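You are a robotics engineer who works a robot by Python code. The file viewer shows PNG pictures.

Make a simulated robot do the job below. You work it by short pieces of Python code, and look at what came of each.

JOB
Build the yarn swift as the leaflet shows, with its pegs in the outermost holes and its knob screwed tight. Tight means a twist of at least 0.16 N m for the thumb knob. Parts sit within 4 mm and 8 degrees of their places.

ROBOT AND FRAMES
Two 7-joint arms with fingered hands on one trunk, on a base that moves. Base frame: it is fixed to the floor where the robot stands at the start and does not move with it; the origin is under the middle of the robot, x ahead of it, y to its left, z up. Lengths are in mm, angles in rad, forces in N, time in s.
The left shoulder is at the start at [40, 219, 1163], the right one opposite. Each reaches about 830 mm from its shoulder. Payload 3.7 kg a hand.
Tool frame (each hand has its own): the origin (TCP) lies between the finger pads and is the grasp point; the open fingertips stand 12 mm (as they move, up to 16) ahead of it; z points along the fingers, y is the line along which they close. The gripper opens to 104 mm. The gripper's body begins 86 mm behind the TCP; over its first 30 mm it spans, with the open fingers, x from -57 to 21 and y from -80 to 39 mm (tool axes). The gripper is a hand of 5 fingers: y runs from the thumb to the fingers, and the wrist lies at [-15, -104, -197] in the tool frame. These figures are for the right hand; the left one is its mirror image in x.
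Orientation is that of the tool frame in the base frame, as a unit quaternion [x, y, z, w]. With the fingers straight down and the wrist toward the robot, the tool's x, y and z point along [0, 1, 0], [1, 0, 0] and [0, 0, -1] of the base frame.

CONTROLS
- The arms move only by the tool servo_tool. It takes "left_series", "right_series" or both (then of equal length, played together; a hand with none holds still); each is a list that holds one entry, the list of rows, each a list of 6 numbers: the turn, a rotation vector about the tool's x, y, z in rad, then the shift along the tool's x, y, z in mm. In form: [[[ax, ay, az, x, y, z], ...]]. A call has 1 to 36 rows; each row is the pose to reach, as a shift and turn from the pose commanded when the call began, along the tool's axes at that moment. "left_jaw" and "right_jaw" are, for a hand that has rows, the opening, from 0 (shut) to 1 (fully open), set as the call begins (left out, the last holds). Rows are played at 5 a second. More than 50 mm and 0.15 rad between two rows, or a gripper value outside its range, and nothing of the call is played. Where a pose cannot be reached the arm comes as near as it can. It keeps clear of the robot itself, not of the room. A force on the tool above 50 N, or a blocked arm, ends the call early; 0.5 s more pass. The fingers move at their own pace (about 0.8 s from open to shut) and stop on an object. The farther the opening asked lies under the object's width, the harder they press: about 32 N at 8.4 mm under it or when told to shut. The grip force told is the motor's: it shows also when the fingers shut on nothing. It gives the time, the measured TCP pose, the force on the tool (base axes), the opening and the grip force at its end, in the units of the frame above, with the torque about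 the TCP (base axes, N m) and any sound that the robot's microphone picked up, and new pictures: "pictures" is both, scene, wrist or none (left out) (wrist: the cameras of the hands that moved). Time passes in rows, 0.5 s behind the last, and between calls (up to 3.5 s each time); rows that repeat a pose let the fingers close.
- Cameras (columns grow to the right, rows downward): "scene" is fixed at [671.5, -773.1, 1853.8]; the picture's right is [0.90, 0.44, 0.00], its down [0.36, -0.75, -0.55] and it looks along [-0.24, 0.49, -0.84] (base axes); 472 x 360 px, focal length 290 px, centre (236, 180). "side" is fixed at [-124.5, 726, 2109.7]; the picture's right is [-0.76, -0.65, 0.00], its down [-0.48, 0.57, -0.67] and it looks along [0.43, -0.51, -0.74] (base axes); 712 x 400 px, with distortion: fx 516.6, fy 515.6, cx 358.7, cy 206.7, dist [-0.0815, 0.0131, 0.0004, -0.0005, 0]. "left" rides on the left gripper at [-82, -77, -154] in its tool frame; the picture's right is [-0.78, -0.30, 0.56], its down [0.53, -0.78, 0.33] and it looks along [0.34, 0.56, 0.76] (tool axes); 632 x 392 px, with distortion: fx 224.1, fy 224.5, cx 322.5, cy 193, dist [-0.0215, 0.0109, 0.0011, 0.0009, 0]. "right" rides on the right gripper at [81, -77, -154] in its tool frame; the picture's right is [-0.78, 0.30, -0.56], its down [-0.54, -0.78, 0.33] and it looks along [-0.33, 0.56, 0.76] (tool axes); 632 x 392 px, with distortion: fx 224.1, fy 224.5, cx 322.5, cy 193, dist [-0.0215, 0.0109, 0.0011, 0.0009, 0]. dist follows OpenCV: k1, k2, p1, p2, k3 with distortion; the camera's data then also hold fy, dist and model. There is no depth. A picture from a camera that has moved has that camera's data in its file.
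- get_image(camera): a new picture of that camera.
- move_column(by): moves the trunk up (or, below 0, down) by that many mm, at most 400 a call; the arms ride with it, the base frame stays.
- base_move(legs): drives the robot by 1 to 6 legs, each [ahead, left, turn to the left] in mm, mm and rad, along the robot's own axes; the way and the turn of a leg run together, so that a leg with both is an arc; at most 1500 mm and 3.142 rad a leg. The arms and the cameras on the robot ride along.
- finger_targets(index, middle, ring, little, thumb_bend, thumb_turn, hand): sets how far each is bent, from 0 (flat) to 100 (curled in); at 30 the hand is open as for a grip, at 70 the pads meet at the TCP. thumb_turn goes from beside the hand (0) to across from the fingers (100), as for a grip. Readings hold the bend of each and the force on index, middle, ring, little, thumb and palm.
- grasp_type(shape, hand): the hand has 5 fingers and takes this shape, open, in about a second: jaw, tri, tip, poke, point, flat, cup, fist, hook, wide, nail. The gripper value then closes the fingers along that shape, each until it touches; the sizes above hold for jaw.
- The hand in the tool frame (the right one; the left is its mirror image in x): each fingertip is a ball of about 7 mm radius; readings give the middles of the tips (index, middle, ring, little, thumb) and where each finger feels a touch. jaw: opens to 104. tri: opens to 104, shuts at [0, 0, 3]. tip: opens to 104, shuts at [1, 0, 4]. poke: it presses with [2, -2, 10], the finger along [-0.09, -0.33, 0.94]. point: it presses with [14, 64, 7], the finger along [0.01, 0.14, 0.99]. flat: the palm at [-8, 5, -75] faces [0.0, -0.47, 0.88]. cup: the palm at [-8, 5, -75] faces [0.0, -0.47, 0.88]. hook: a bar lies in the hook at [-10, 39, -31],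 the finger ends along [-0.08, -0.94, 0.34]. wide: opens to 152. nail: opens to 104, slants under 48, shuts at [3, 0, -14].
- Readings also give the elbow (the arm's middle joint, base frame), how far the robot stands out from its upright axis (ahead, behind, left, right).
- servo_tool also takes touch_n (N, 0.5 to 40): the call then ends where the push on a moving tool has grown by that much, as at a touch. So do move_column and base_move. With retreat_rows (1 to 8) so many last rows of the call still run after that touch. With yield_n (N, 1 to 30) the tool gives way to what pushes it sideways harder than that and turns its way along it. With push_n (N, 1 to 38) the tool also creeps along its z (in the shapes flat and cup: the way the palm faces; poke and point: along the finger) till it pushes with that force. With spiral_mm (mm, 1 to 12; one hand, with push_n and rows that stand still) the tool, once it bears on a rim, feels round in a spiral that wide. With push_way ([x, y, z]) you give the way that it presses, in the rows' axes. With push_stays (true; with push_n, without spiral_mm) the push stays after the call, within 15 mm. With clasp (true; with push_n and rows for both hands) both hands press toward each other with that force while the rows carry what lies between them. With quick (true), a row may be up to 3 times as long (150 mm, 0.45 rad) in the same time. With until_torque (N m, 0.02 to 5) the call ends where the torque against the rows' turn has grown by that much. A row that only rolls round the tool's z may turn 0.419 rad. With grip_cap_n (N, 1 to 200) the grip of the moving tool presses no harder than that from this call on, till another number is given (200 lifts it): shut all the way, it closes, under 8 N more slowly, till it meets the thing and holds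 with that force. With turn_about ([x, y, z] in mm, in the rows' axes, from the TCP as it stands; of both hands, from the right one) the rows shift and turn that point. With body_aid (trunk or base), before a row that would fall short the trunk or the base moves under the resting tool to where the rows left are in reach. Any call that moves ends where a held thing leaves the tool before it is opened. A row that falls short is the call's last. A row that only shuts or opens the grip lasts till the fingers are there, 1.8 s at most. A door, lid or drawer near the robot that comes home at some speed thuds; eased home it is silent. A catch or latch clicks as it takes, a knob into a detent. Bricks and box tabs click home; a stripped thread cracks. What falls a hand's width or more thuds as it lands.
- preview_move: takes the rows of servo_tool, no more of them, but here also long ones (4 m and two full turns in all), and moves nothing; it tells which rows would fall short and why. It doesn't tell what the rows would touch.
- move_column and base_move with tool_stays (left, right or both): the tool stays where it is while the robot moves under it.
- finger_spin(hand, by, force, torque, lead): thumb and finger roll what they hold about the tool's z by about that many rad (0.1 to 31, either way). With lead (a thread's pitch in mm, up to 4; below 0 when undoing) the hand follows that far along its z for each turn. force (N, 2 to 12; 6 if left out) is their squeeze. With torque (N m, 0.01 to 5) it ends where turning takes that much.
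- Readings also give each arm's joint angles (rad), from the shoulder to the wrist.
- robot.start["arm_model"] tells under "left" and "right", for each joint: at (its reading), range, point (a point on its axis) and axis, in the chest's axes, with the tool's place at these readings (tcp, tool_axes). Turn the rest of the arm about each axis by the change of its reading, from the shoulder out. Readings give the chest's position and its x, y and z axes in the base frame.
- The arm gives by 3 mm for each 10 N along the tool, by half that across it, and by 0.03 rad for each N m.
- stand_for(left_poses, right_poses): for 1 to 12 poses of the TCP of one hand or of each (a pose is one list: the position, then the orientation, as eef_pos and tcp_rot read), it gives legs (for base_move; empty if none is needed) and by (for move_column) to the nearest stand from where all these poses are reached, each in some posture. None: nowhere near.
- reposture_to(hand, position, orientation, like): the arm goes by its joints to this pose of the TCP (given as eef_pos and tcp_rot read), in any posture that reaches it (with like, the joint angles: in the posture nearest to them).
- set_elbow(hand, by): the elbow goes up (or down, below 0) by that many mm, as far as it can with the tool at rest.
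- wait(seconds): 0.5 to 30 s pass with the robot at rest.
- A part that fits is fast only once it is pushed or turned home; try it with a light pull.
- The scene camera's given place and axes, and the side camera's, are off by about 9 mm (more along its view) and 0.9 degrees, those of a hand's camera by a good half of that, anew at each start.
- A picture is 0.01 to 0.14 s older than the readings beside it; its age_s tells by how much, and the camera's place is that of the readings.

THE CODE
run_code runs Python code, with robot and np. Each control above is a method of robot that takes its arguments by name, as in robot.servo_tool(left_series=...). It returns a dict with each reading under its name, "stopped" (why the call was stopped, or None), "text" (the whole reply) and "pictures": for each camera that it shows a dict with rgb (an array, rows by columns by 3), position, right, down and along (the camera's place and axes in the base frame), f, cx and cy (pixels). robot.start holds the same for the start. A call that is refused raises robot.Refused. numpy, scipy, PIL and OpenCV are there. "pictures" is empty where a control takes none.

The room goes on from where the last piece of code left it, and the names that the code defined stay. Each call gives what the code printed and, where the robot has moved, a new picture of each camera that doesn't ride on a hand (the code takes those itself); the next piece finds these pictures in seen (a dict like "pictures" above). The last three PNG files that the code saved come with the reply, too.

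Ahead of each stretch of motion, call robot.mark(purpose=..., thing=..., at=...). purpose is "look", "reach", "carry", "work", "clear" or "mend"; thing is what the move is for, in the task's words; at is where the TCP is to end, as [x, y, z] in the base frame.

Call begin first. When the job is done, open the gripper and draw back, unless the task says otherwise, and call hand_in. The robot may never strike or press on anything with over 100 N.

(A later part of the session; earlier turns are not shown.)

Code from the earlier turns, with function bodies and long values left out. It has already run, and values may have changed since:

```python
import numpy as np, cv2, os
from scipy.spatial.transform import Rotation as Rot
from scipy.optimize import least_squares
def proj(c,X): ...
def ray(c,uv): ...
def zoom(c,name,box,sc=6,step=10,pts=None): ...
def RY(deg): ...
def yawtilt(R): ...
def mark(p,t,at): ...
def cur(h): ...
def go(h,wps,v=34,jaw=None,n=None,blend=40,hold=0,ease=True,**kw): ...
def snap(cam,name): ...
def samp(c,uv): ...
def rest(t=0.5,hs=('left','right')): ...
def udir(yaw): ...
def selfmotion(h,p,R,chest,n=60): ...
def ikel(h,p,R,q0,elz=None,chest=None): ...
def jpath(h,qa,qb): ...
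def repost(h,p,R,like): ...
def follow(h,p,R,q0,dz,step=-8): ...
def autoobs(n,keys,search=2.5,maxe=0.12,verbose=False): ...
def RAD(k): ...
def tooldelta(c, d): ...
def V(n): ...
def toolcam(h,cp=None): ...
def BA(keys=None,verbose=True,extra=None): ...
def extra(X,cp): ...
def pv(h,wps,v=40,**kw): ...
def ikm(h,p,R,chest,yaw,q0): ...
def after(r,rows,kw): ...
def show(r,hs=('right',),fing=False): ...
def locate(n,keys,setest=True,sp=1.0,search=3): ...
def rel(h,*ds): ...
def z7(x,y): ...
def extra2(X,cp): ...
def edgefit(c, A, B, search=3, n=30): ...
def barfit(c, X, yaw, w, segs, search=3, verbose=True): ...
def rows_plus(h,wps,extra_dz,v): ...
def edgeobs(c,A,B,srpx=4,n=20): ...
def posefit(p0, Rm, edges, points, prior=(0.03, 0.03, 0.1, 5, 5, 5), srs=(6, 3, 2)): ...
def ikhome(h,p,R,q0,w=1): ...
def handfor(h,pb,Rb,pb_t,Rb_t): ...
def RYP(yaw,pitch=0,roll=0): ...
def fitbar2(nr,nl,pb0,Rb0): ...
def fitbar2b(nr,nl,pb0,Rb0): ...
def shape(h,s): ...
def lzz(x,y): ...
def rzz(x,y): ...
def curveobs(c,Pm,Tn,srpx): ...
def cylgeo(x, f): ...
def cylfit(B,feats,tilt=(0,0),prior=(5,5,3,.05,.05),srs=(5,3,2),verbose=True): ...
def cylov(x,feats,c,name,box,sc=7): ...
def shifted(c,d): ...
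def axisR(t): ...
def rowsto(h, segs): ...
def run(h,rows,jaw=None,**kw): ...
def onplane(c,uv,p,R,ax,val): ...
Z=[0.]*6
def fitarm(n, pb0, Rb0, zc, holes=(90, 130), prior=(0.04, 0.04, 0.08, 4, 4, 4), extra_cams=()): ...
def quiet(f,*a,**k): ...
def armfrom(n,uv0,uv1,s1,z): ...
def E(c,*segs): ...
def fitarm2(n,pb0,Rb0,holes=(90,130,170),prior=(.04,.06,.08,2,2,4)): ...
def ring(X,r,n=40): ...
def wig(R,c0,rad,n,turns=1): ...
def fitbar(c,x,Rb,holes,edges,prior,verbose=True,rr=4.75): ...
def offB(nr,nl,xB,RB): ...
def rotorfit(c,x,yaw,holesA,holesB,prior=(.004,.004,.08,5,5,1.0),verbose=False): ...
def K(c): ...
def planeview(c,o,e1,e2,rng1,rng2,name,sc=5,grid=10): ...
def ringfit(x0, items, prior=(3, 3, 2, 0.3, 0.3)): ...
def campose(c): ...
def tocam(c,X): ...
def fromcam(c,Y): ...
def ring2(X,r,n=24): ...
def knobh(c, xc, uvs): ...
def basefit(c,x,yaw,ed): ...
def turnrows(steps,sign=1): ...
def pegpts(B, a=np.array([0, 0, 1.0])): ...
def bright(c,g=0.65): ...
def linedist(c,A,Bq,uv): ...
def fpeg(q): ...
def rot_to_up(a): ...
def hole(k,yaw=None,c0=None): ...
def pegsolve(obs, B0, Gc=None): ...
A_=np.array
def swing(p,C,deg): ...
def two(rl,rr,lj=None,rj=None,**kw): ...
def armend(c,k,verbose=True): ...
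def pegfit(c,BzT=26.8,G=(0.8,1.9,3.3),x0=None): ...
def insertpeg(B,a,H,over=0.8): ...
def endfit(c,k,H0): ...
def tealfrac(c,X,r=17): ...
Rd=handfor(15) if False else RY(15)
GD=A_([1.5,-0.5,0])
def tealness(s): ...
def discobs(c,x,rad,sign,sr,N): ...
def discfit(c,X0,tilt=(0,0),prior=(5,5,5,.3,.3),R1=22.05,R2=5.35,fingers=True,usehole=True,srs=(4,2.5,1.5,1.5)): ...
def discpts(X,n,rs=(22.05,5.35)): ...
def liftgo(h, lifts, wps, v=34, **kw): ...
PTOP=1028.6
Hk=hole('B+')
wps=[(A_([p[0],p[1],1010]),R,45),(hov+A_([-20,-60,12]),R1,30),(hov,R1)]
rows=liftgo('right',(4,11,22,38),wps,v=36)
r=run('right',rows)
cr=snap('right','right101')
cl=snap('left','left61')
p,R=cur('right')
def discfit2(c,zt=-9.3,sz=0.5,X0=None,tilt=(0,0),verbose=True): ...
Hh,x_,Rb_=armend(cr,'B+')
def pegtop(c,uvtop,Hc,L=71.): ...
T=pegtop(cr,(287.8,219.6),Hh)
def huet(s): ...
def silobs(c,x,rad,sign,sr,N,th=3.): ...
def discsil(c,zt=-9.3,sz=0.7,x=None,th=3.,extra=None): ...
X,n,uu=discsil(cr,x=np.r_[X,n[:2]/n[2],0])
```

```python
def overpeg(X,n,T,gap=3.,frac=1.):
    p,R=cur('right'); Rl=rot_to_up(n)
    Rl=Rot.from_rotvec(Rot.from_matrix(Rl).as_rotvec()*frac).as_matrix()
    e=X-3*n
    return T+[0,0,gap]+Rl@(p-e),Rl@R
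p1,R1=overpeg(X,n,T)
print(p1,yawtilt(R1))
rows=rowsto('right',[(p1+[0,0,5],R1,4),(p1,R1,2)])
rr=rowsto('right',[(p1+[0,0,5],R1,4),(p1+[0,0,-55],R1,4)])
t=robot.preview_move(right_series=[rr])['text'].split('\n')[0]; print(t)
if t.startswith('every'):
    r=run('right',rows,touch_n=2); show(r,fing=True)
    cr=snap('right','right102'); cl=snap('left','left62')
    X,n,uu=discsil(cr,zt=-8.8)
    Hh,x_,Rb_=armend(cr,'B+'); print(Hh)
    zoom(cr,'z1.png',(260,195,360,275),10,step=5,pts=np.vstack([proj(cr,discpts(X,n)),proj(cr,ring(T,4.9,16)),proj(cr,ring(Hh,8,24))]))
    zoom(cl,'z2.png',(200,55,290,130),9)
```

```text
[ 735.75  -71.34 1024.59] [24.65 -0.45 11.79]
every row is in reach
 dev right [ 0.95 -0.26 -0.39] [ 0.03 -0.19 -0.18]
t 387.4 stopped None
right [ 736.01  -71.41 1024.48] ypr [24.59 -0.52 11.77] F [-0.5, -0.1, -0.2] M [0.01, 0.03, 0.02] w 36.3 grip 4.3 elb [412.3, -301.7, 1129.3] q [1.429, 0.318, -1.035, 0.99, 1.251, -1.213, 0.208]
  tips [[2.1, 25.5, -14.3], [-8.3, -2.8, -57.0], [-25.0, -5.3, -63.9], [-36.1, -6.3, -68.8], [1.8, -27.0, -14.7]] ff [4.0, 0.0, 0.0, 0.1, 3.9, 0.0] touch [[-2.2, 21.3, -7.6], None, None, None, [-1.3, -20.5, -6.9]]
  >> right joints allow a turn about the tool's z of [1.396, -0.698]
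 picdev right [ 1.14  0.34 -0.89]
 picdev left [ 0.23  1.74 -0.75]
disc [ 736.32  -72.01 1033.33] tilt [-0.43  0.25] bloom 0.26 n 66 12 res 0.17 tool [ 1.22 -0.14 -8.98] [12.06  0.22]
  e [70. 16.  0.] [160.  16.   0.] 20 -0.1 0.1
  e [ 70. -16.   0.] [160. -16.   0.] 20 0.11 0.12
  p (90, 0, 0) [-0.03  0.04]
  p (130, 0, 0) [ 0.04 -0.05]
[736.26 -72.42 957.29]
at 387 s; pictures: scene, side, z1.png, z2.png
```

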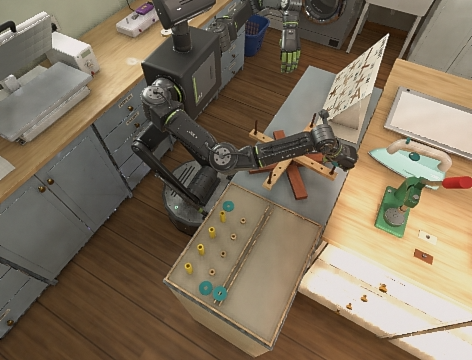

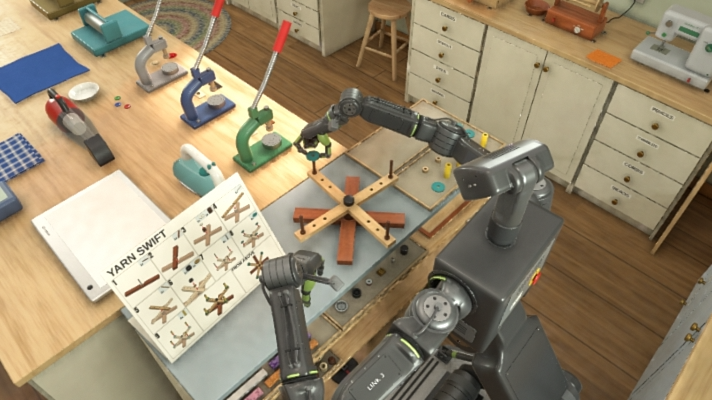

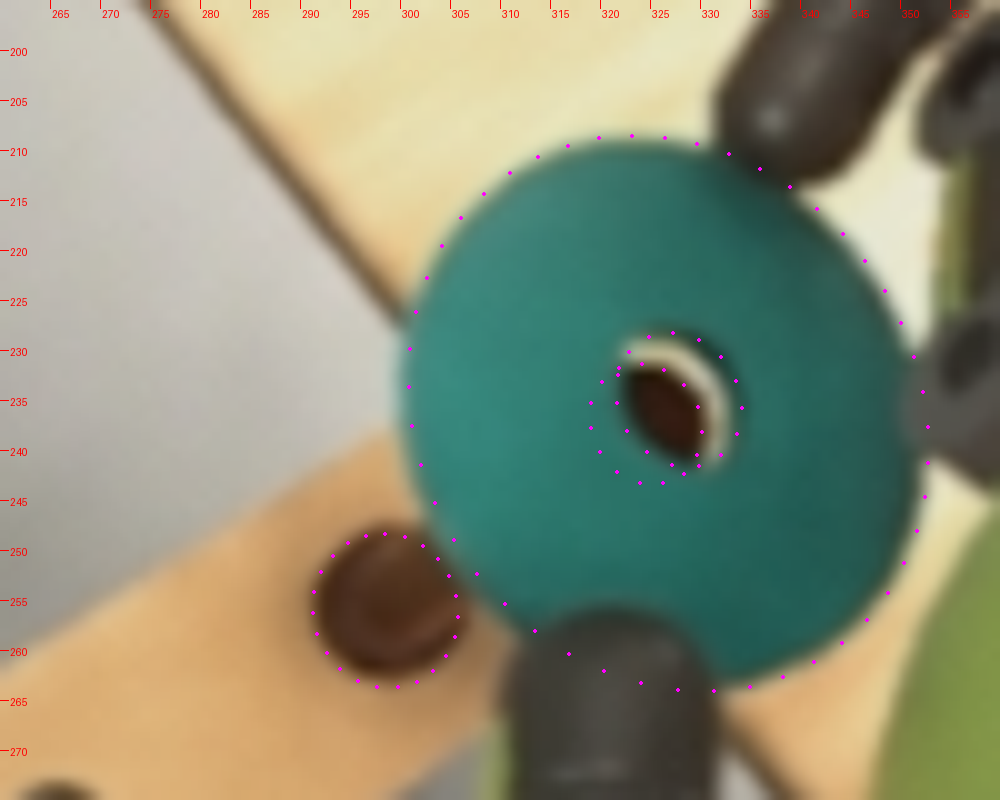

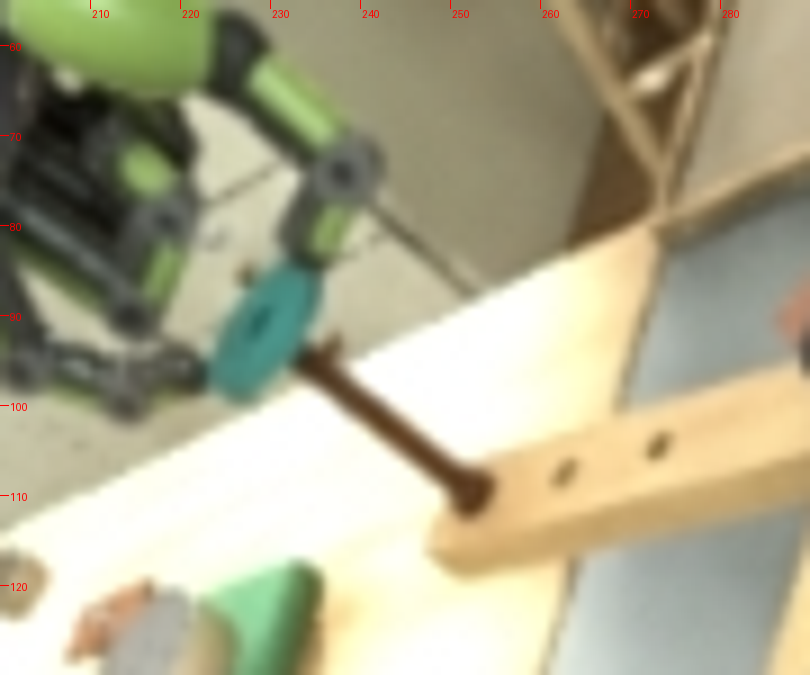

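```python
def downrows(ds,dxy=(0,0),h='right'):
    p,R=cur(h); return [[0,0,0]+list(map(float,R.T@A_([dxy[0],dxy[1],-d]))) for d in ds]
r=run('right',downrows((1.5,3.5,5.5,8,13,22,33,44,53,58),(-0.4,-0.1)),touch_n=2.5); show(r,fing=True)
cr=snap('right','right103'); cl=snap('left','left63')
zoom(cr,'z1.png',(260,175,400,290),7,step=10)
zoom(cl,'z2.png',(200,55,290,130),9)
```

```text
dev right [ 0.04  0.14 -1.19] [ 0.01  0.04 -0.1 ]
t 390.7 stopped None
right [735.87 -71.41 966.01] ypr [24.55 -0.5  11.75] F [-0.5, 0.2, -0.8] M [0.01, 0.02, -0.01] w 36.3 grip 5.1 elb [409.7, -305.1, 1098.8] q [1.319, 0.333, -1.061, 1.016, 1.216, -1.112, 0.202]
  tips [[2.1, 25.5, -14.3], [-8.3, -2.8, -57.0], [-25.0, -5.3, -63.9], [-36.1, -6.3, -68.8], [1.1, -27.3, -15.5]] ff [4.3, 0.0, 0.0, 0.0, 4.2, 0.1] touch [[-3.0, 21.1, -7.3], None, None, None, [-1.7, -20.8, -7.0]]
  >> right joints allow a turn about the tool's z of [1.396, -0.698]
 picdev right [ 0.76 -0.43 -0.94]
 picdev left [ 0.12  1.62 -0.69]
at 391 s; pictures: scene, side, z1.png, z2.png
```

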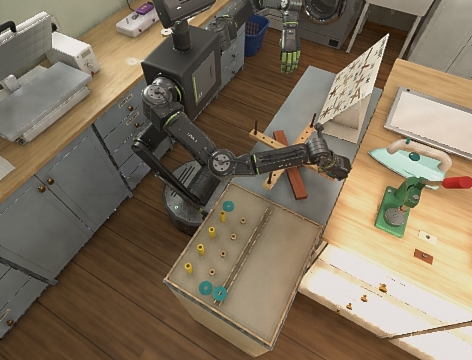

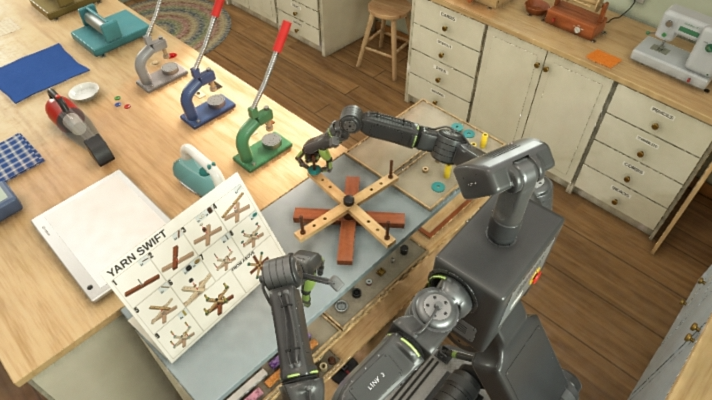

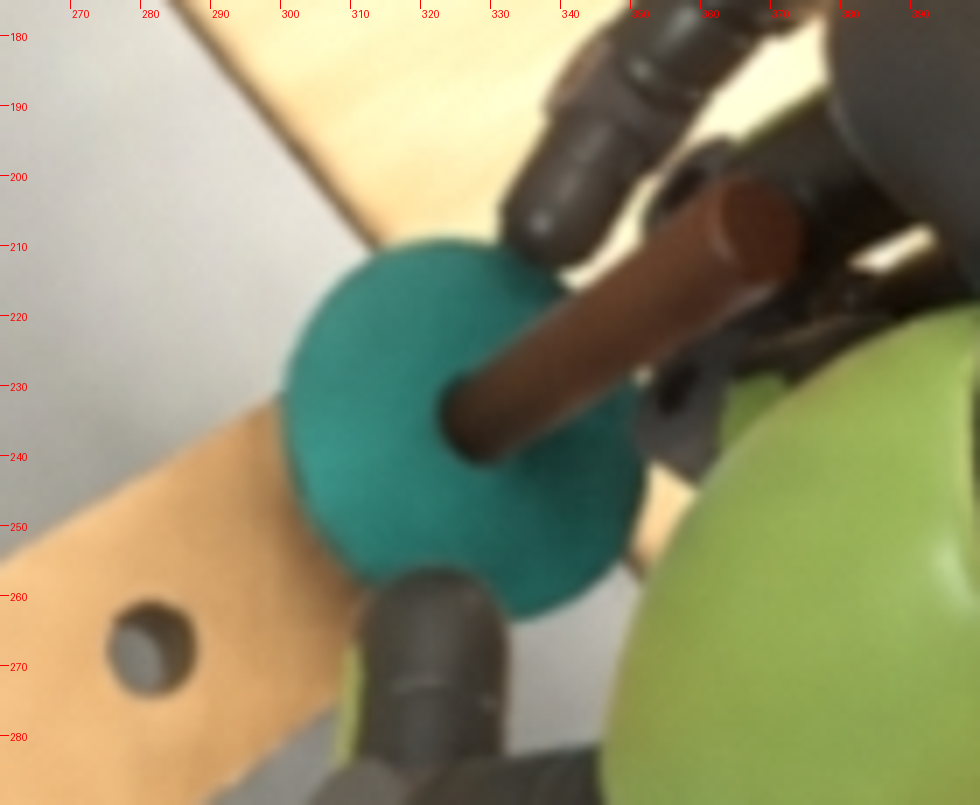

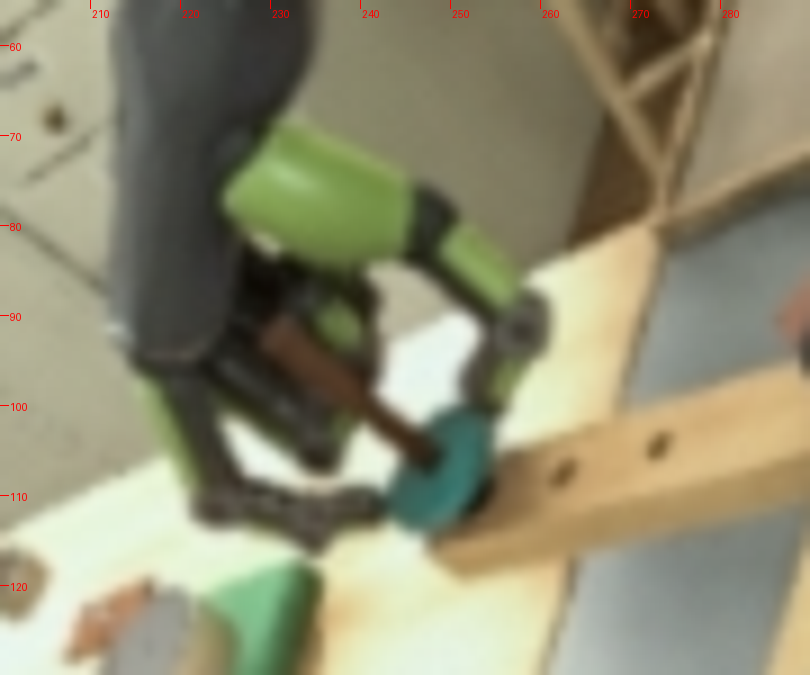

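```python
p,R=cur('right')
mark('clear','teal disc',p+[0,0,80])
r=run('right',[Z]*2,jaw=0.46); show(r,fing=True)
cr=snap('right','right104'); zoom(cr,'z1.png',(260,175,400,290),7,step=10)
tp=A_([553.5,-623.5,903.])-Rd@GD
wps=[(p+[0,0,88],R,22),(tp+[0,0,60],Rd,35),(tp,Rd)]
print(pv('right',wps))
```

```text
dev right [ 1.39  0.69 -0.84] [ 0.04  0.02 -0.09]
t 392.2 stopped None
right [736.25 -71.37 965.69] ypr [24.55 -0.48 11.73] F [0.2, -0.1, 0.7] M [-0.04, 0.03, 0.0] w 48.2 grip 0.1 elb [409.7, -305.1, 1098.8] q [1.321, 0.332, -1.059, 1.011, 1.218, -1.11, 0.199]
  tips [[0.9, 31.4, -13.7], [-9.0, -4.7, -48.0], [-24.8, -6.5, -56.7], [-36.4, -8.9, -62.8], [0.8, -31.1, -14.5]] ff [0.1, 0.1, 0.0, 0.0, 0.0, 0.0] touch None
  >> right_mean force [-0.25, 0.17, -0.12]
  >> right joints allow a turn about the tool's z of [1.396, -0.698]
 picdev right [ 0.17 -1.05 -1.04]
every row is in reach
at 392 s; pictures: scene, side, z1.png
```

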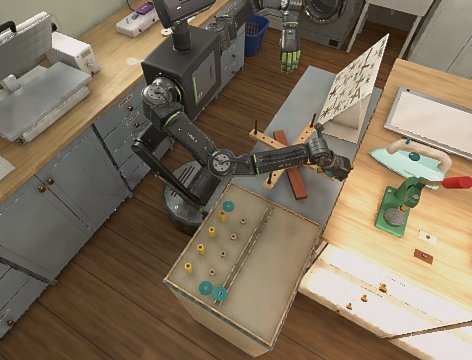

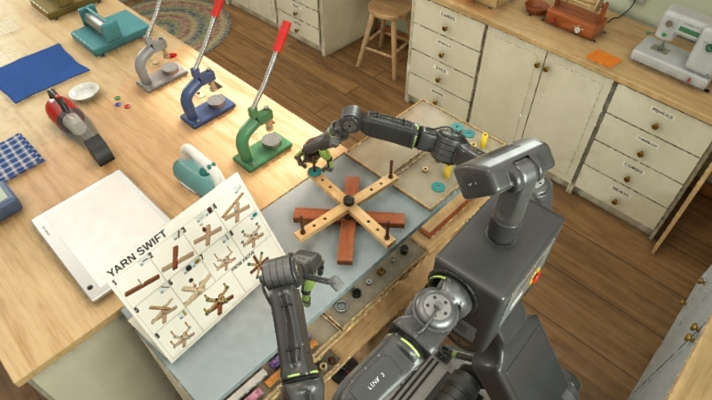

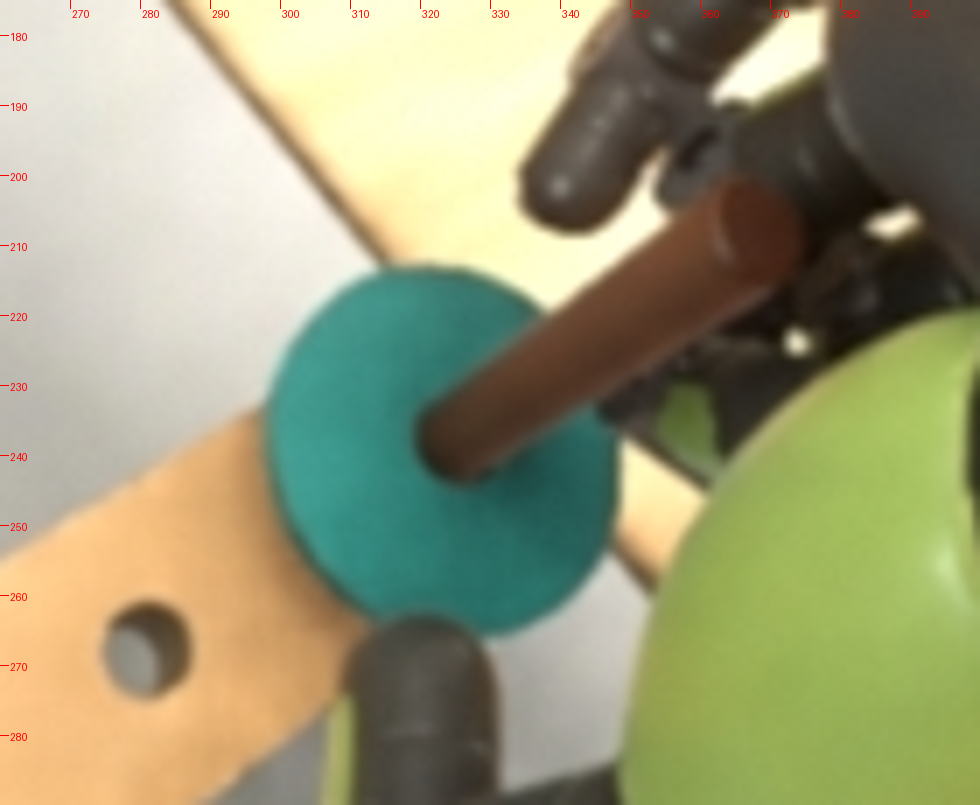

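```python
X,n,uu=discfit(cr,A_([736,-72,963.5]))
mark('reach','teal disc',tp-[0,0,14])
r=go('right',wps,v=40); show(r,fing=True)
cr=snap('right','right105')
X,n,uu=discfit(cr,A_([553.5,-623.5,899.3]),prior=(5,5,2,.003,.003))
zoom(cr,'z1.png',(250,170,400,320),7,pts=uu)
```

```text
disc [737.25 -73.12 965.06] tilt [ 1.21 -2.08] n 66 13 err 0.121 tool [-1.92  0.22  0.09] [9.27 0.72]
 dev right [ 1.23 -0.08 -0.7 ] [ 0.27 -0.21  0.11]
t 397.6 stopped None
right [ 554.98 -624.86  902.66] ypr [15.06 -0.15  0.11] F [-0.5, -0.5, -0.2] M [-0.02, 0.0, 0.0] w 48.2 grip 0.0 elb [203.0, -515.5, 1107.4] q [0.895, 1.26, -0.761, 0.874, 1.794, -1.101, -0.845]
  tips [[0.9, 31.4, -13.7], [-9.0, -4.7, -48.0], [-25.1, -6.7, -54.8], [-36.1, -7.9, -61.8], [0.8, -31.1, -14.5]] ff [0.1, 0.0, 0.0, 0.0, 0.1, 0.0] touch None
  >> right joints allow a turn about the tool's z of [2.618, -0.349]
 picdev right [1.23 0.3  0.28]
disc [ 552.68 -622.19  900.19] tilt [1.04 0.11] n 85 20 err 0.107 tool [ 3.18 -1.95  2.56] [-0.05  1.18]
at 398 s; pictures: scene, side, z1.png
```

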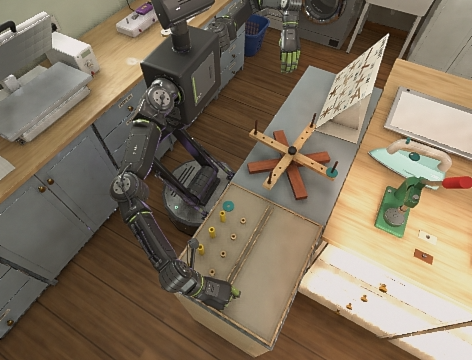

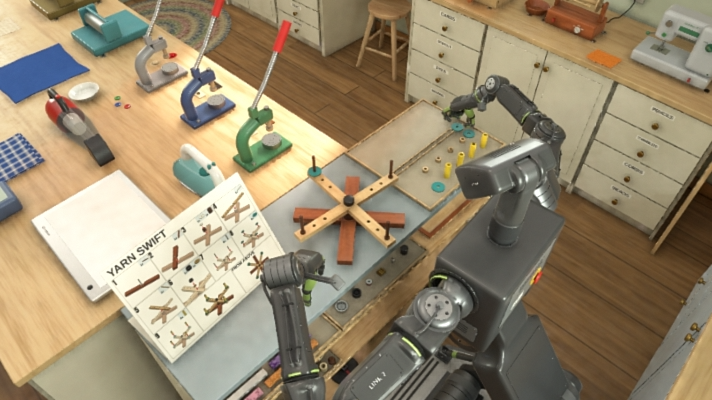

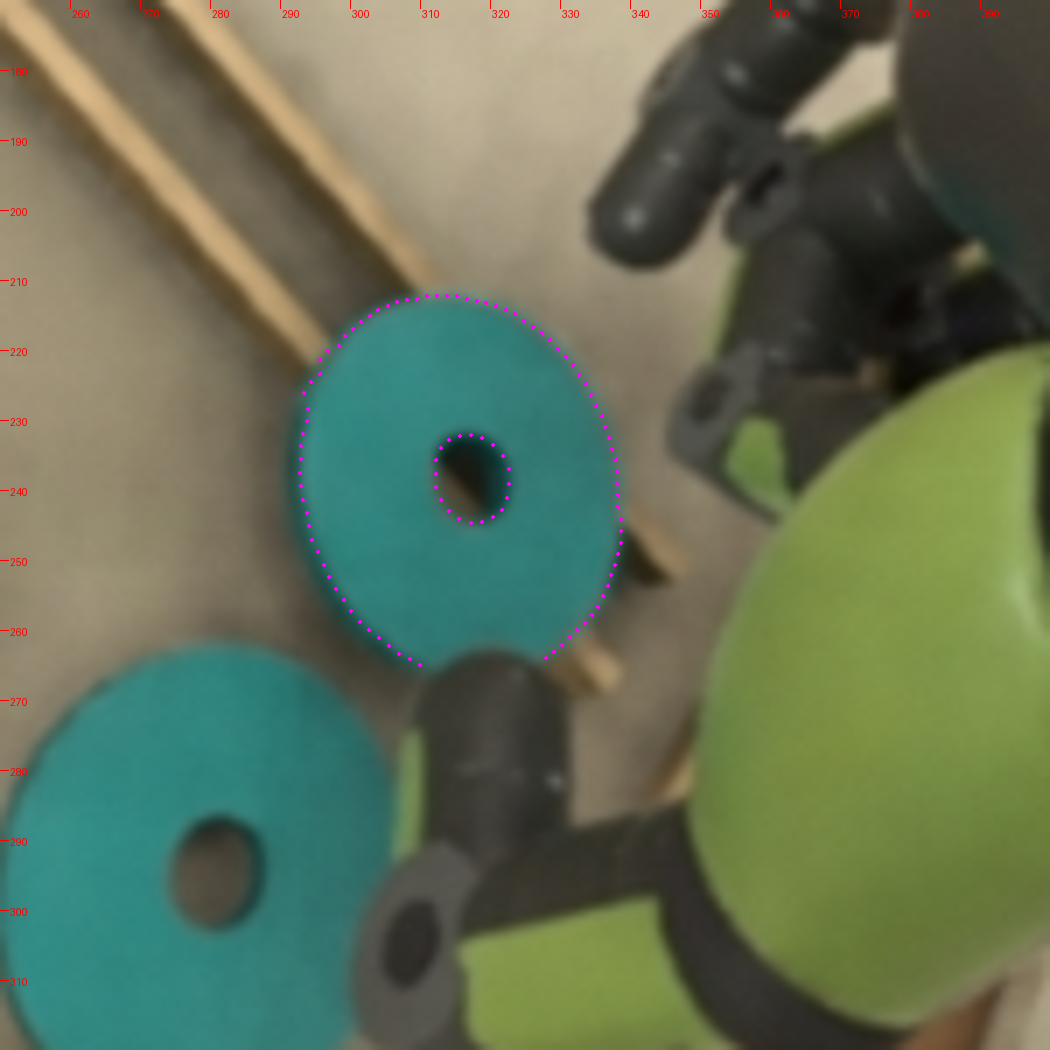

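```python
r=run('right',[[0,0,0,1.7*min(1,k*1.4),-1.2*min(1,k*1.4),13.8*k] for k in (0.4,0.75,1)],touch_n=3); show(r)
if not r.get('stopped'):
    r=run('right',[Z]*4,jaw=0,grip_cap_n=5); show(r,fing=True)
cr=snap('right','right106')
X,n,uu=discfit(cr,X)
zoom(cr,'z1.png',(270,180,390,290),8,pts=uu)
```

```text
dev right [ 0.89  0.8  -1.25] [-0.04 -0.12  0.13]
t 398.7 stopped None
right [ 554.04 -623.19  888.62] ypr [15.12 -0.18  0.09] F [0.4, -0.3, -0.5] M [-0.02, 0.02, -0.02] w 48.2 grip 0.0 elb [203.7, -515.4, 1104.1] q [0.857, 1.255, -0.757, 0.873, 1.812, -1.07, -0.862]
  >> right joints allow a turn about the tool's z of [2.618, -0.349]
 dev right [ 0.66  0.59 -0.42] [ 0.14 -0.06  0.09]
t 400.8 stopped None
right [ 554.18 -623.06  888.53] ypr [15.14 -0.2   0.12] F [-0.9, 0.3, 2.9] M [0.01, 0.01, 0.02] w 37.0 grip 5.1 elb [203.7, -515.4, 1104.1] q [0.86, 1.251, -0.757, 0.867, 1.812, -1.073, -0.864]
  tips [[1.6, 25.1, -13.9], [-8.9, -2.7, -57.0], [-24.4, -5.8, -63.2], [-36.1, -7.0, -68.1], [1.1, -27.4, -15.3]] ff [4.9, 0.0, 0.0, 0.0, 6.3, 0.1] touch [[-0.3, 20.8, -10.0], None, None, None, [-0.1, -22.3, -8.0]]
  >> right_mean force [-0.18, -0.09, 0.8]
  >> right joints allow a turn about the tool's z of [2.618, -0.349]
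 picdev right [ 0.17 -0.58 -0.51]
disc [ 553.07 -621.67  899.74] tilt [-0.73  0.97] n 76 20 err 0.079 tool [  1.76  -0.68 -11.3 ] [ 1.25 -0.26]
at 401 s; pictures: scene, side, z1.png
```

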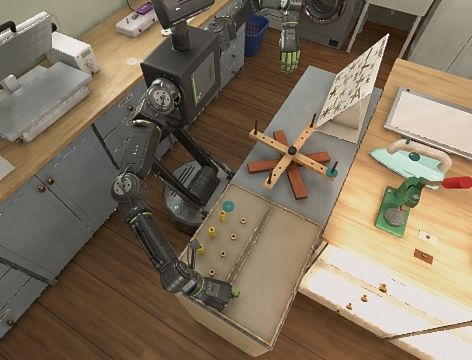

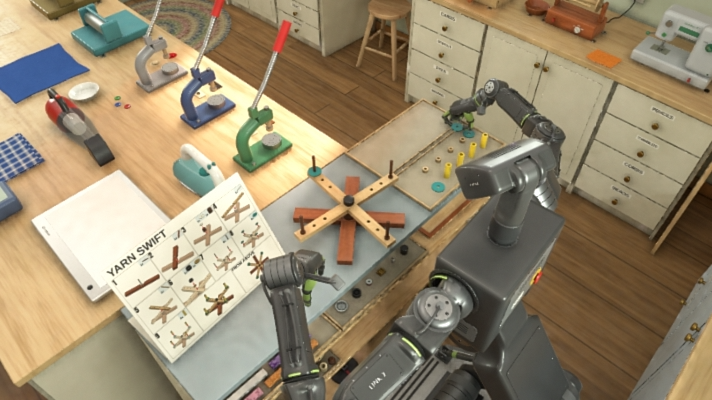

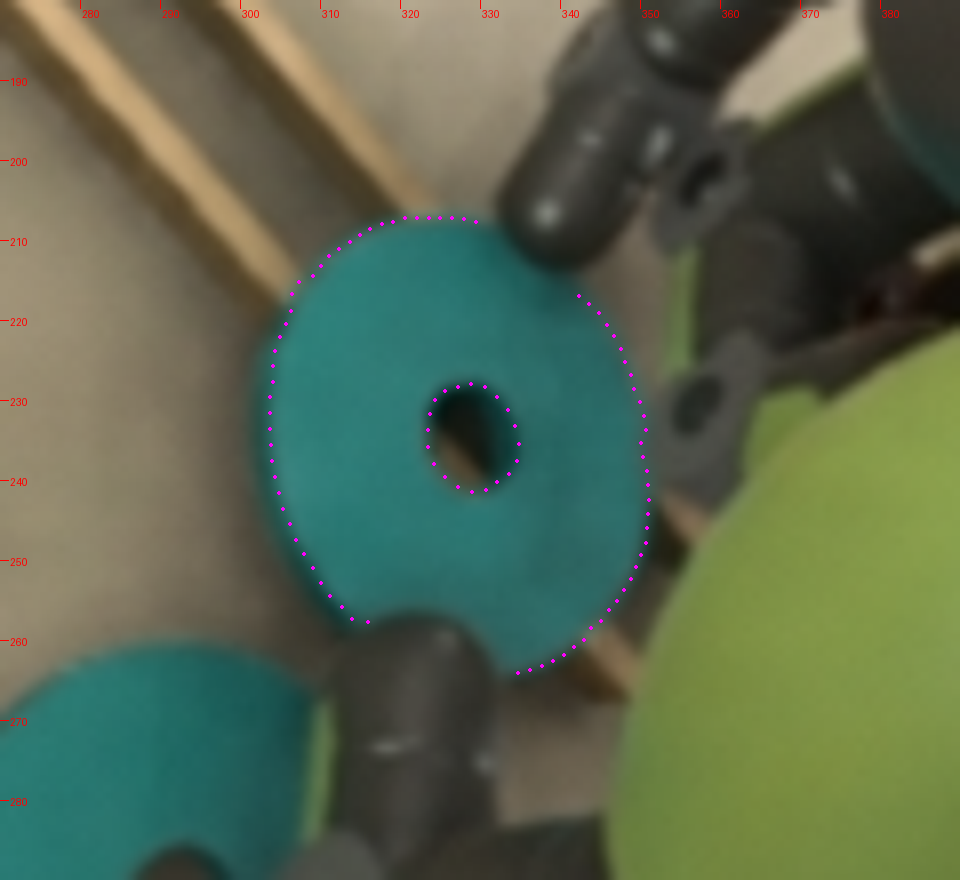

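```python
p,R=cur('right')
Hk=hole('A-'); R1=RY(25)
hov=A_([Hk[0],Hk[1],PTOP+12+3-9.5])-R1@A_([30.6,5,0])
wps=[(A_([p[0],p[1],1010]),R,45),(hov+A_([0,-70,10]),R1,30),(hov,R1)]
rows=liftgo('right',(4,11,22,38),wps,v=36)
t=robot.preview_move(right_series=[rows])['text'].split('\n')[0]; print(t)
if t.startswith('every'):
    mark('carry','teal disc',(Hk[0],Hk[1],966))
    r=run('right',rows); show(r,fing=True)
    cr=snap('right','right107'); cl=snap('left','left64')
    X,n,uu=discsil(cr,zt=-9)
    Hh,x_,Rb_=armend(cr,'A-'); print(Hh)
    zoom(cr,'z1.png',(240,190,360,280),8,step=5,pts=np.vstack([uu,proj(cr,ring(Hh+[0,0,71],4.9,16)),proj(cr,ring(Hh,8,24))]))
    zoom(cl,'z2.png',(265,0,345,60),10,pts=np.vstack([proj(cl,pegpts(Hh)),proj(cl,discpts(X,n))]))
```

```text
every row is in reach
 dev right [ 1.02 -1.27 -1.5 ] [-0.07  0.32 -0.09]
t 405.6 stopped None
right [ 553.69 -243.27 1033.35] ypr [24.95  0.17  0.04] F [0.0, -0.7, 0.5] M [-0.02, -0.01, 0.0] w 36.6 grip 5.5 elb [271.5, -491.3, 1119.3] q [1.232, 1.07, -0.909, 1.967, 1.314, -1.37, 0.384]
  tips [[1.6, 25.1, -13.9], [-8.9, -2.7, -57.0], [-24.4, -5.8, -63.2], [-36.1, -7.0, -68.1], [1.1, -27.4, -15.3]] ff [3.9, 0.1, 0.0, 0.0, 4.0, 0.0] touch [[-3.7, 20.3, -8.1], None, None, None, [-2.0, -21.2, -7.2]]
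  >> right joints allow a turn about the tool's z of [2.967, -3.142]
 picdev right [ 0.19 -2.14  0.86]
 picdev left [0.06 0.18 0.61]
disc [ 553.24 -242.56 1042.18] tilt [-5.64 12.63] bloom 0.05 n 68 20 res 0.21 tool [ 1.51  0.09 -8.54] [13.48 -0.06]
  e [70. 16.  0.] [160.  16.   0.] 20 0.0 0.05
  e [ 70. -16.   0.] [160. -16.   0.] 20 0.06 0.07
  p (90, 0, 0) [0.   0.01]
  p (130, 0, 0) [ 0.03 -0.03]
[ 542.56 -211.64  959.36]
at 406 s; pictures: scene, side, z1.png, z2.png
```

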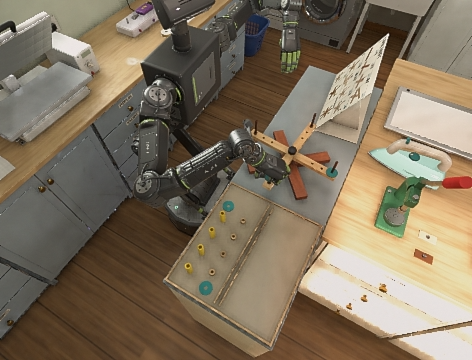

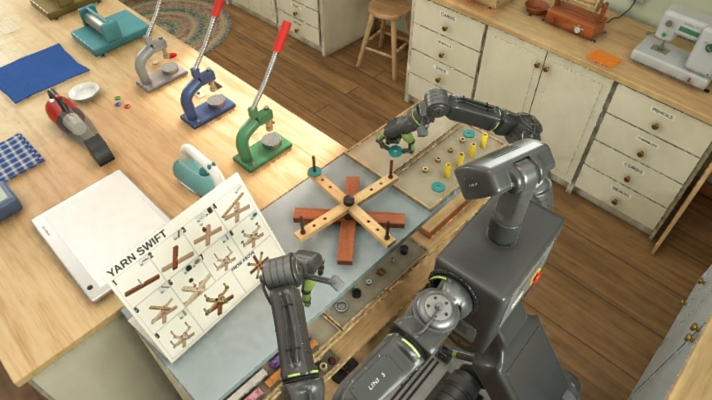

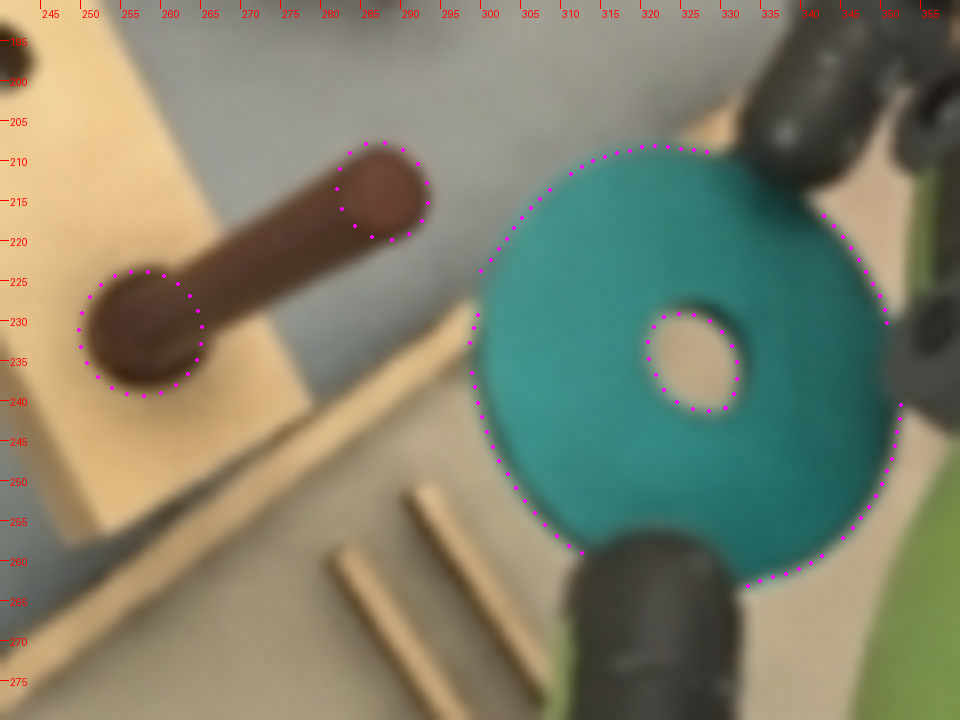

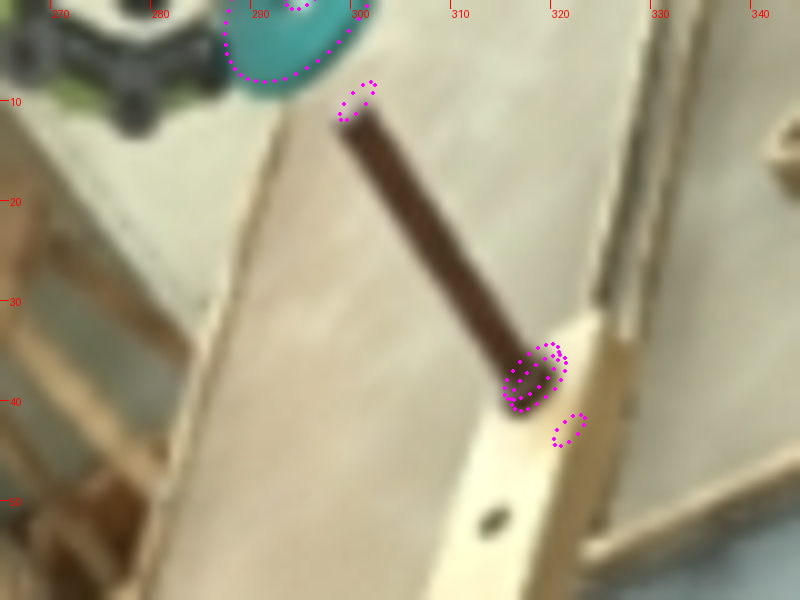

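```python
T=pegtop(cr,(288.0,214.0),Hh); print(T)
p1,R1=overpeg(X,n,T)
print(p1,yawtilt(R1))
rows=rowsto('right',[(p1+[0,0,5],R1,4),(p1,R1,2)])
rr=rowsto('right',[(p1+[0,0,5],R1,4),(p1+[0,0,-58],R1,4)])
t=robot.preview_move(right_series=[rr])['text'].split('\n')[0]; print(t)
if t.startswith('every'):
    r=run('right',rows,touch_n=2); show(r,fing=True)
    cr=snap('right','right108'); cl=snap('left','left65')
    X,n,uu=discsil(cr,zt=-8.7)
    Hh,x_,Rb_=armend(cr,'A-'); print(Hh)
    zoom(cr,'z1.png',(260,195,360,275),10,step=5,pts=np.vstack([proj(cr,discpts(X,n)),proj(cr,ring(T,4.9,16)),proj(cr,ring(Hh,8,24))]))
    zoom(cl,'z2.png',(265,0,345,60),10)
```

```text
[ 542.52 -211.77 1030.36]
[ 542.2  -211.32 1027.7 ] [24.93  0.06 13.61]
every row is in reach
 dev right [0.8  1.42 0.6 ] [ 0.25 -0.18 -0.03]
t 407.7 stopped None
right [ 542.42 -210.93 1027.86] ypr [24.92 -0.04 13.66] F [0.1, -0.2, 0.9] M [0.0, -0.01, 0.0] w 36.6 grip 4.6 elb [267.2, -489.9, 1107.6] q [1.154, 1.07, -0.859, 1.943, 1.47, -1.271, 0.433]
  tips [[1.6, 25.1, -13.9], [-8.9, -2.7, -57.0], [-24.4, -5.8, -63.2], [-36.1, -7.0, -68.1], [1.1, -27.4, -15.3]] ff [4.0, 0.0, 0.1, 0.0, 4.0, 0.0] touch [[-2.8, 20.4, -7.7], None, None, None, [-1.3, -20.8, -7.1]]
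  >> right joints allow a turn about the tool's z of [3.142, -2.967]
 picdev right [ 1.32 -0.99  0.88]
 picdev left [0.06 0.08 0.56]
disc [ 543.05 -211.64 1036.53] tilt [-0.85  0.57] bloom 0.12 n 50 11 res 0.17 tool [ 1.43  0.12 -8.38] [14.41 -0.45]
  e [70. 16.  0.] [160.  16.   0.] 20 -0.02 0.06
  e [ 70. -16.   0.] [160. -16.   0.] 19 0.06 0.1
  p (90, 0, 0) [-0.    0.02]
  p (130, 0, 0) [-0.   -0.01]
[ 543.08 -212.26  957.86]
at 408 s; pictures: scene, side, z1.png, z2.png
```

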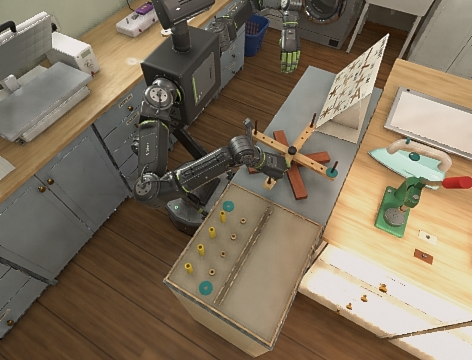

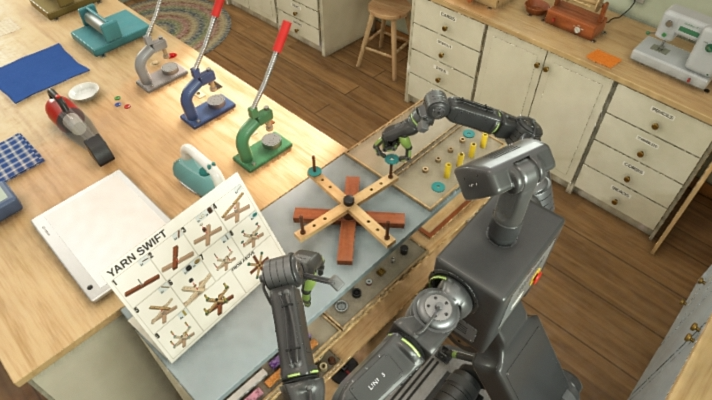

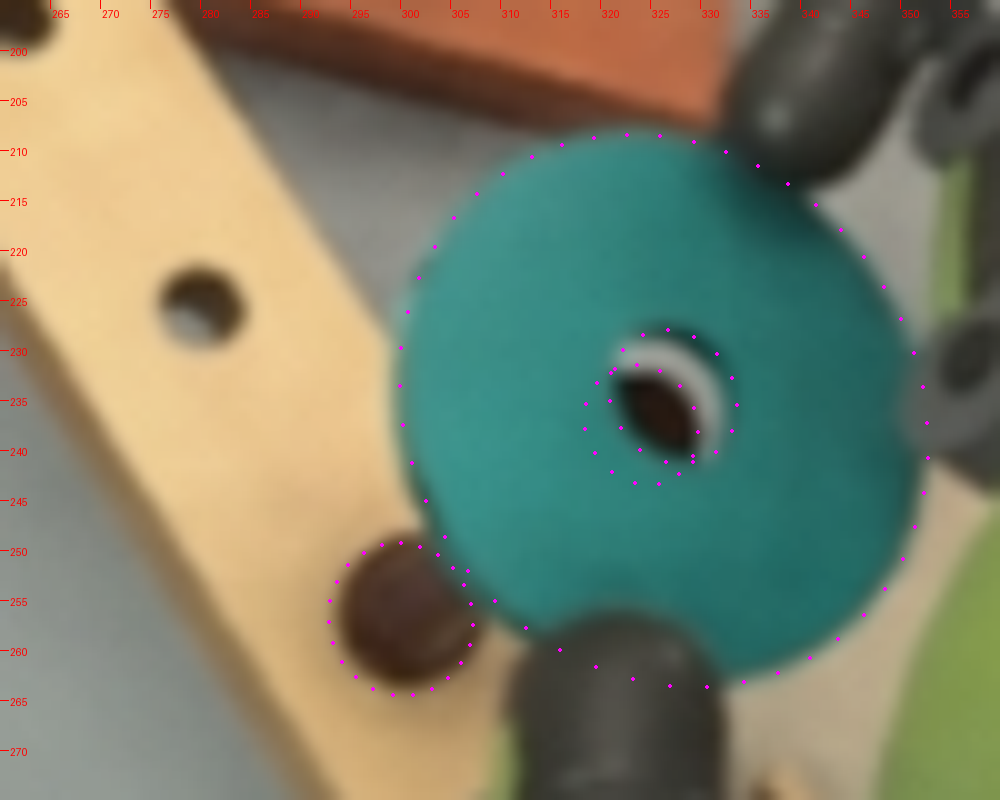

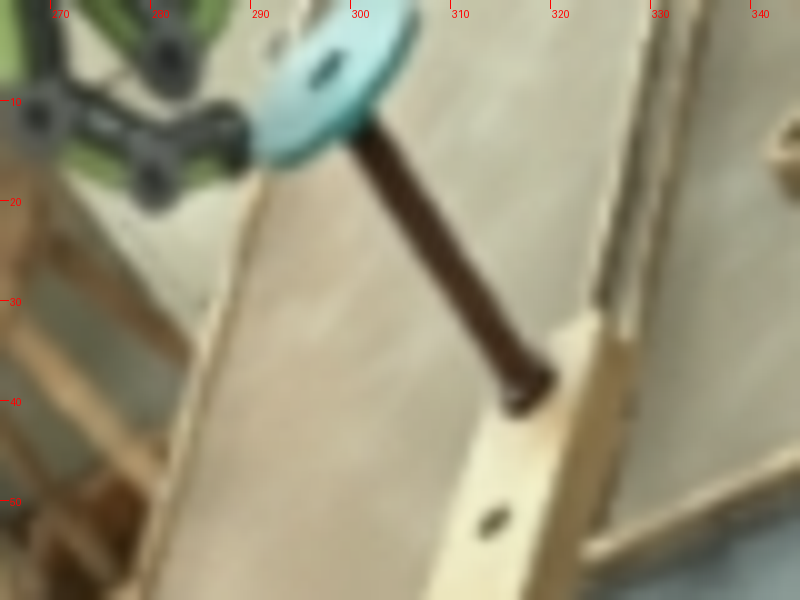

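```python
r=run('right',downrows((2.5,4.5,6.5,9,14,23,34,45,55,62),(0.2,-0.1)),touch_n=2.5); show(r,fing=True)
cr=snap('right','right109'); cl=snap('left','left66')
zoom(cr,'z1.png',(260,175,400,290),7,step=10)
zoom(cl,'z2.png',(265,0,345,60),10)
```

```text
dev right [-2.4   0.95 -0.02] [ 0.12 -0.09 -0.03]
t 409.6 stopped stopped in row 6 (right hand): the force on the tool changed by as much as was asked; the commanded pose now lies on the row's line, as far along as the tool got
right [ 541.99 -210.89 1015.01] ypr [24.92 -0.13 13.72] F [0.4, -0.6, 2.0] M [0.02, -0.02, -0.01] w 37.0 grip 5.2 elb [259.3, -491.4, 1102.5] q [1.117, 1.08, -0.866, 1.955, 1.449, -1.236, 0.429]
  tips [[1.6, 25.1, -13.9], [-8.9, -2.7, -57.0], [-24.4, -5.8, -63.2], [-36.1, -7.0, -68.1], [2.2, -27.1, -14.3]] ff [5.1, 0.1, 0.0, 0.0, 4.7, 0.1] touch [[-2.7, 21.1, -8.4], None, None, None, [-2.2, -20.9, -8.3]]
  >> right joints allow a turn about the tool's z of [3.142, -2.967]
 picdev right [-0.71 -0.89  0.02]
 picdev left [-0.13  0.17  0.54]
at 410 s; pictures: scene, side, z1.png, z2.png
```

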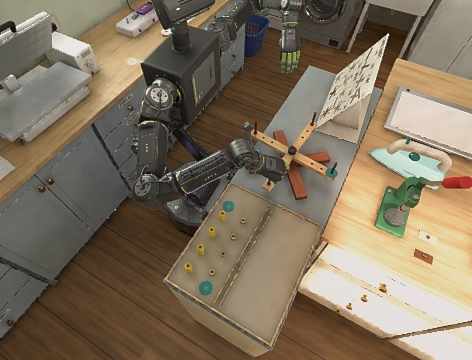

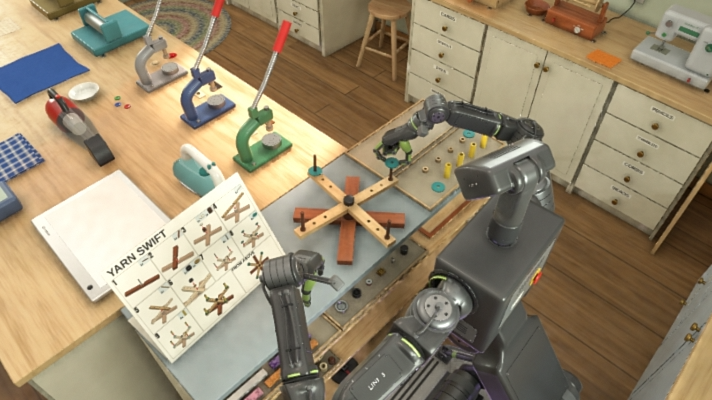

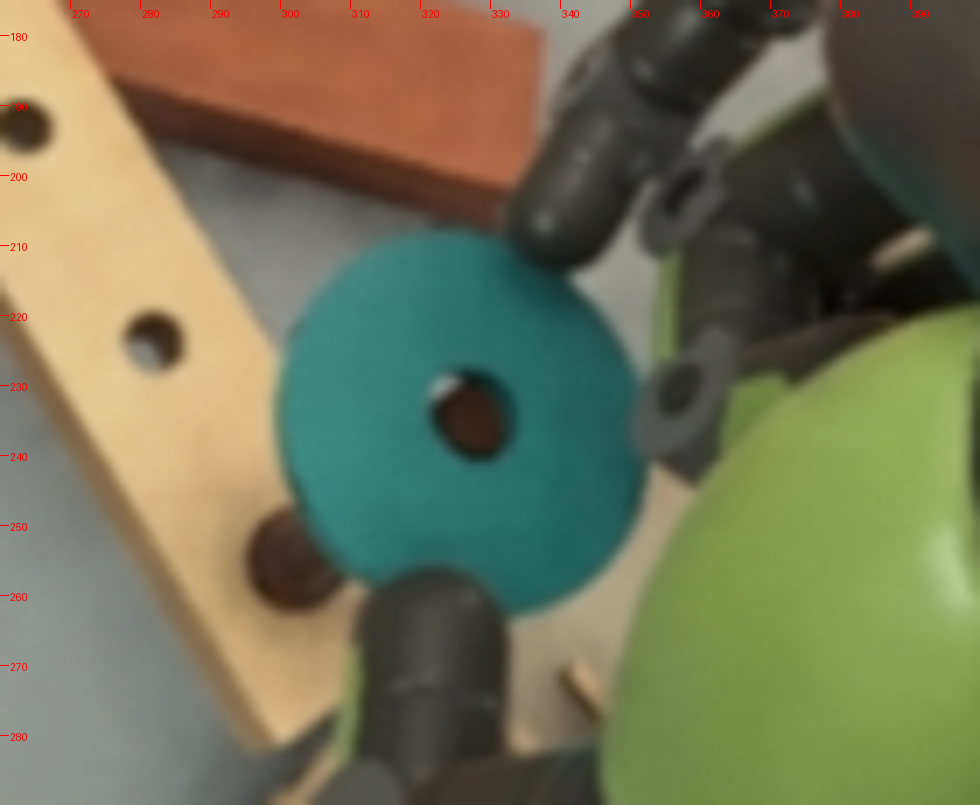

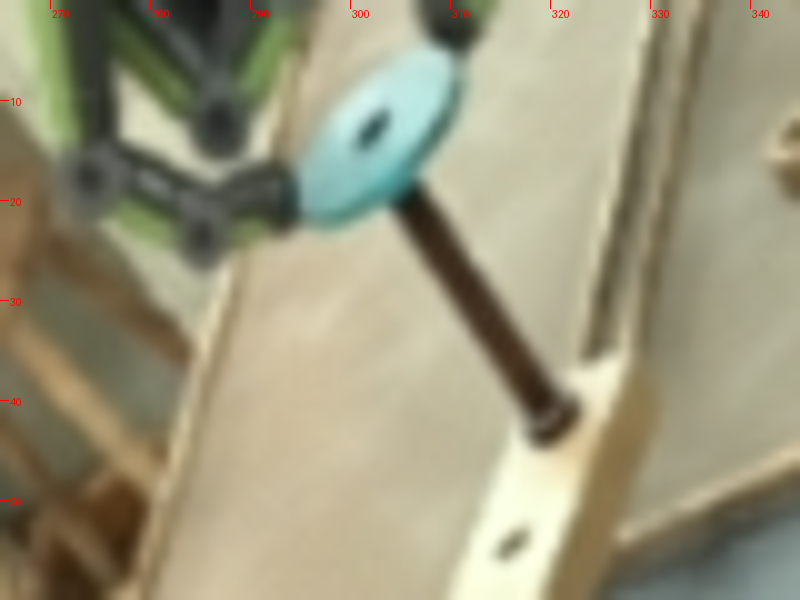

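```python
mark('mend','teal disc',(542.4,-211.3,1025))
r=run('right',downrows((-3,-6,-8.5,-10),(0.3,-0.3))); show(r,fing=True)
cr=snap('right','right110'); cl=snap('left','left67')
X,n,uu=discsil(cr,zt=-9,x=np.r_[cur('right')[0]+[0,0,9],0,0,0])
Hh,x_,Rb_=armend(cr,'A-'); print(Hh)
zoom(cr,'z1.png',(290,205,360,270),14,step=5,pts=np.vstack([proj(cr,discpts(X,n)),proj(cr,ring(Hh+[0,0,71],4.9,16)),proj(cr,ring(Hh,8,24))]))
zoom(cl,'z2.png',(265,0,345,60),10)
```

```text
dev right [ 1.7   1.93 -0.32] [ 0.08 -0.02 -0.01]
t 410.5 stopped None
right [ 542.49 -210.99 1024.95] ypr [24.9  -0.17 13.71] F [-0.9, -0.2, 0.3] M [0.01, 0.02, 0.03] w 36.8 grip 4.9 elb [266.5, -489.1, 1104.3] q [1.14, 1.072, -0.857, 1.946, 1.463, -1.262, 0.431]
  tips [[1.6, 25.1, -13.9], [-8.9, -2.7, -57.0], [-24.4, -5.8, -63.2], [-36.1, -7.0, -68.1], [2.2, -27.1, -14.3]] ff [4.3, 0.0, 0.0, 0.0, 4.1, 0.1] touch [[-4.0, 21.8, -8.3], None, None, None, [-2.1, -21.0, -6.7]]
  >> right joints allow a turn about the tool's z of [3.142, -2.967]
 picdev right [ 0.17 -1.52 -0.29]
 picdev left [0.07 0.16 0.5 ]
disc [ 542.56 -211.67 1033.94] tilt [-1.75  2.23] bloom 0.23 n 49 1 res 0.15 tool [ 1.78 -0.1  -8.88] [16.26 -0.47]
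  e [70. 16.  0.] [160.  16.   0.] 20 -0.09 0.13
  e [ 70. -16.   0.] [160. -16.   0.] 18 0.06 0.09
  p (90, 0, 0) [-0.03  0.07]
  p (130, 0, 0) [-0.01 -0.04]
[ 542.37 -211.81  959.25]
at 411 s; pictures: scene, side, z1.png, z2.png
```

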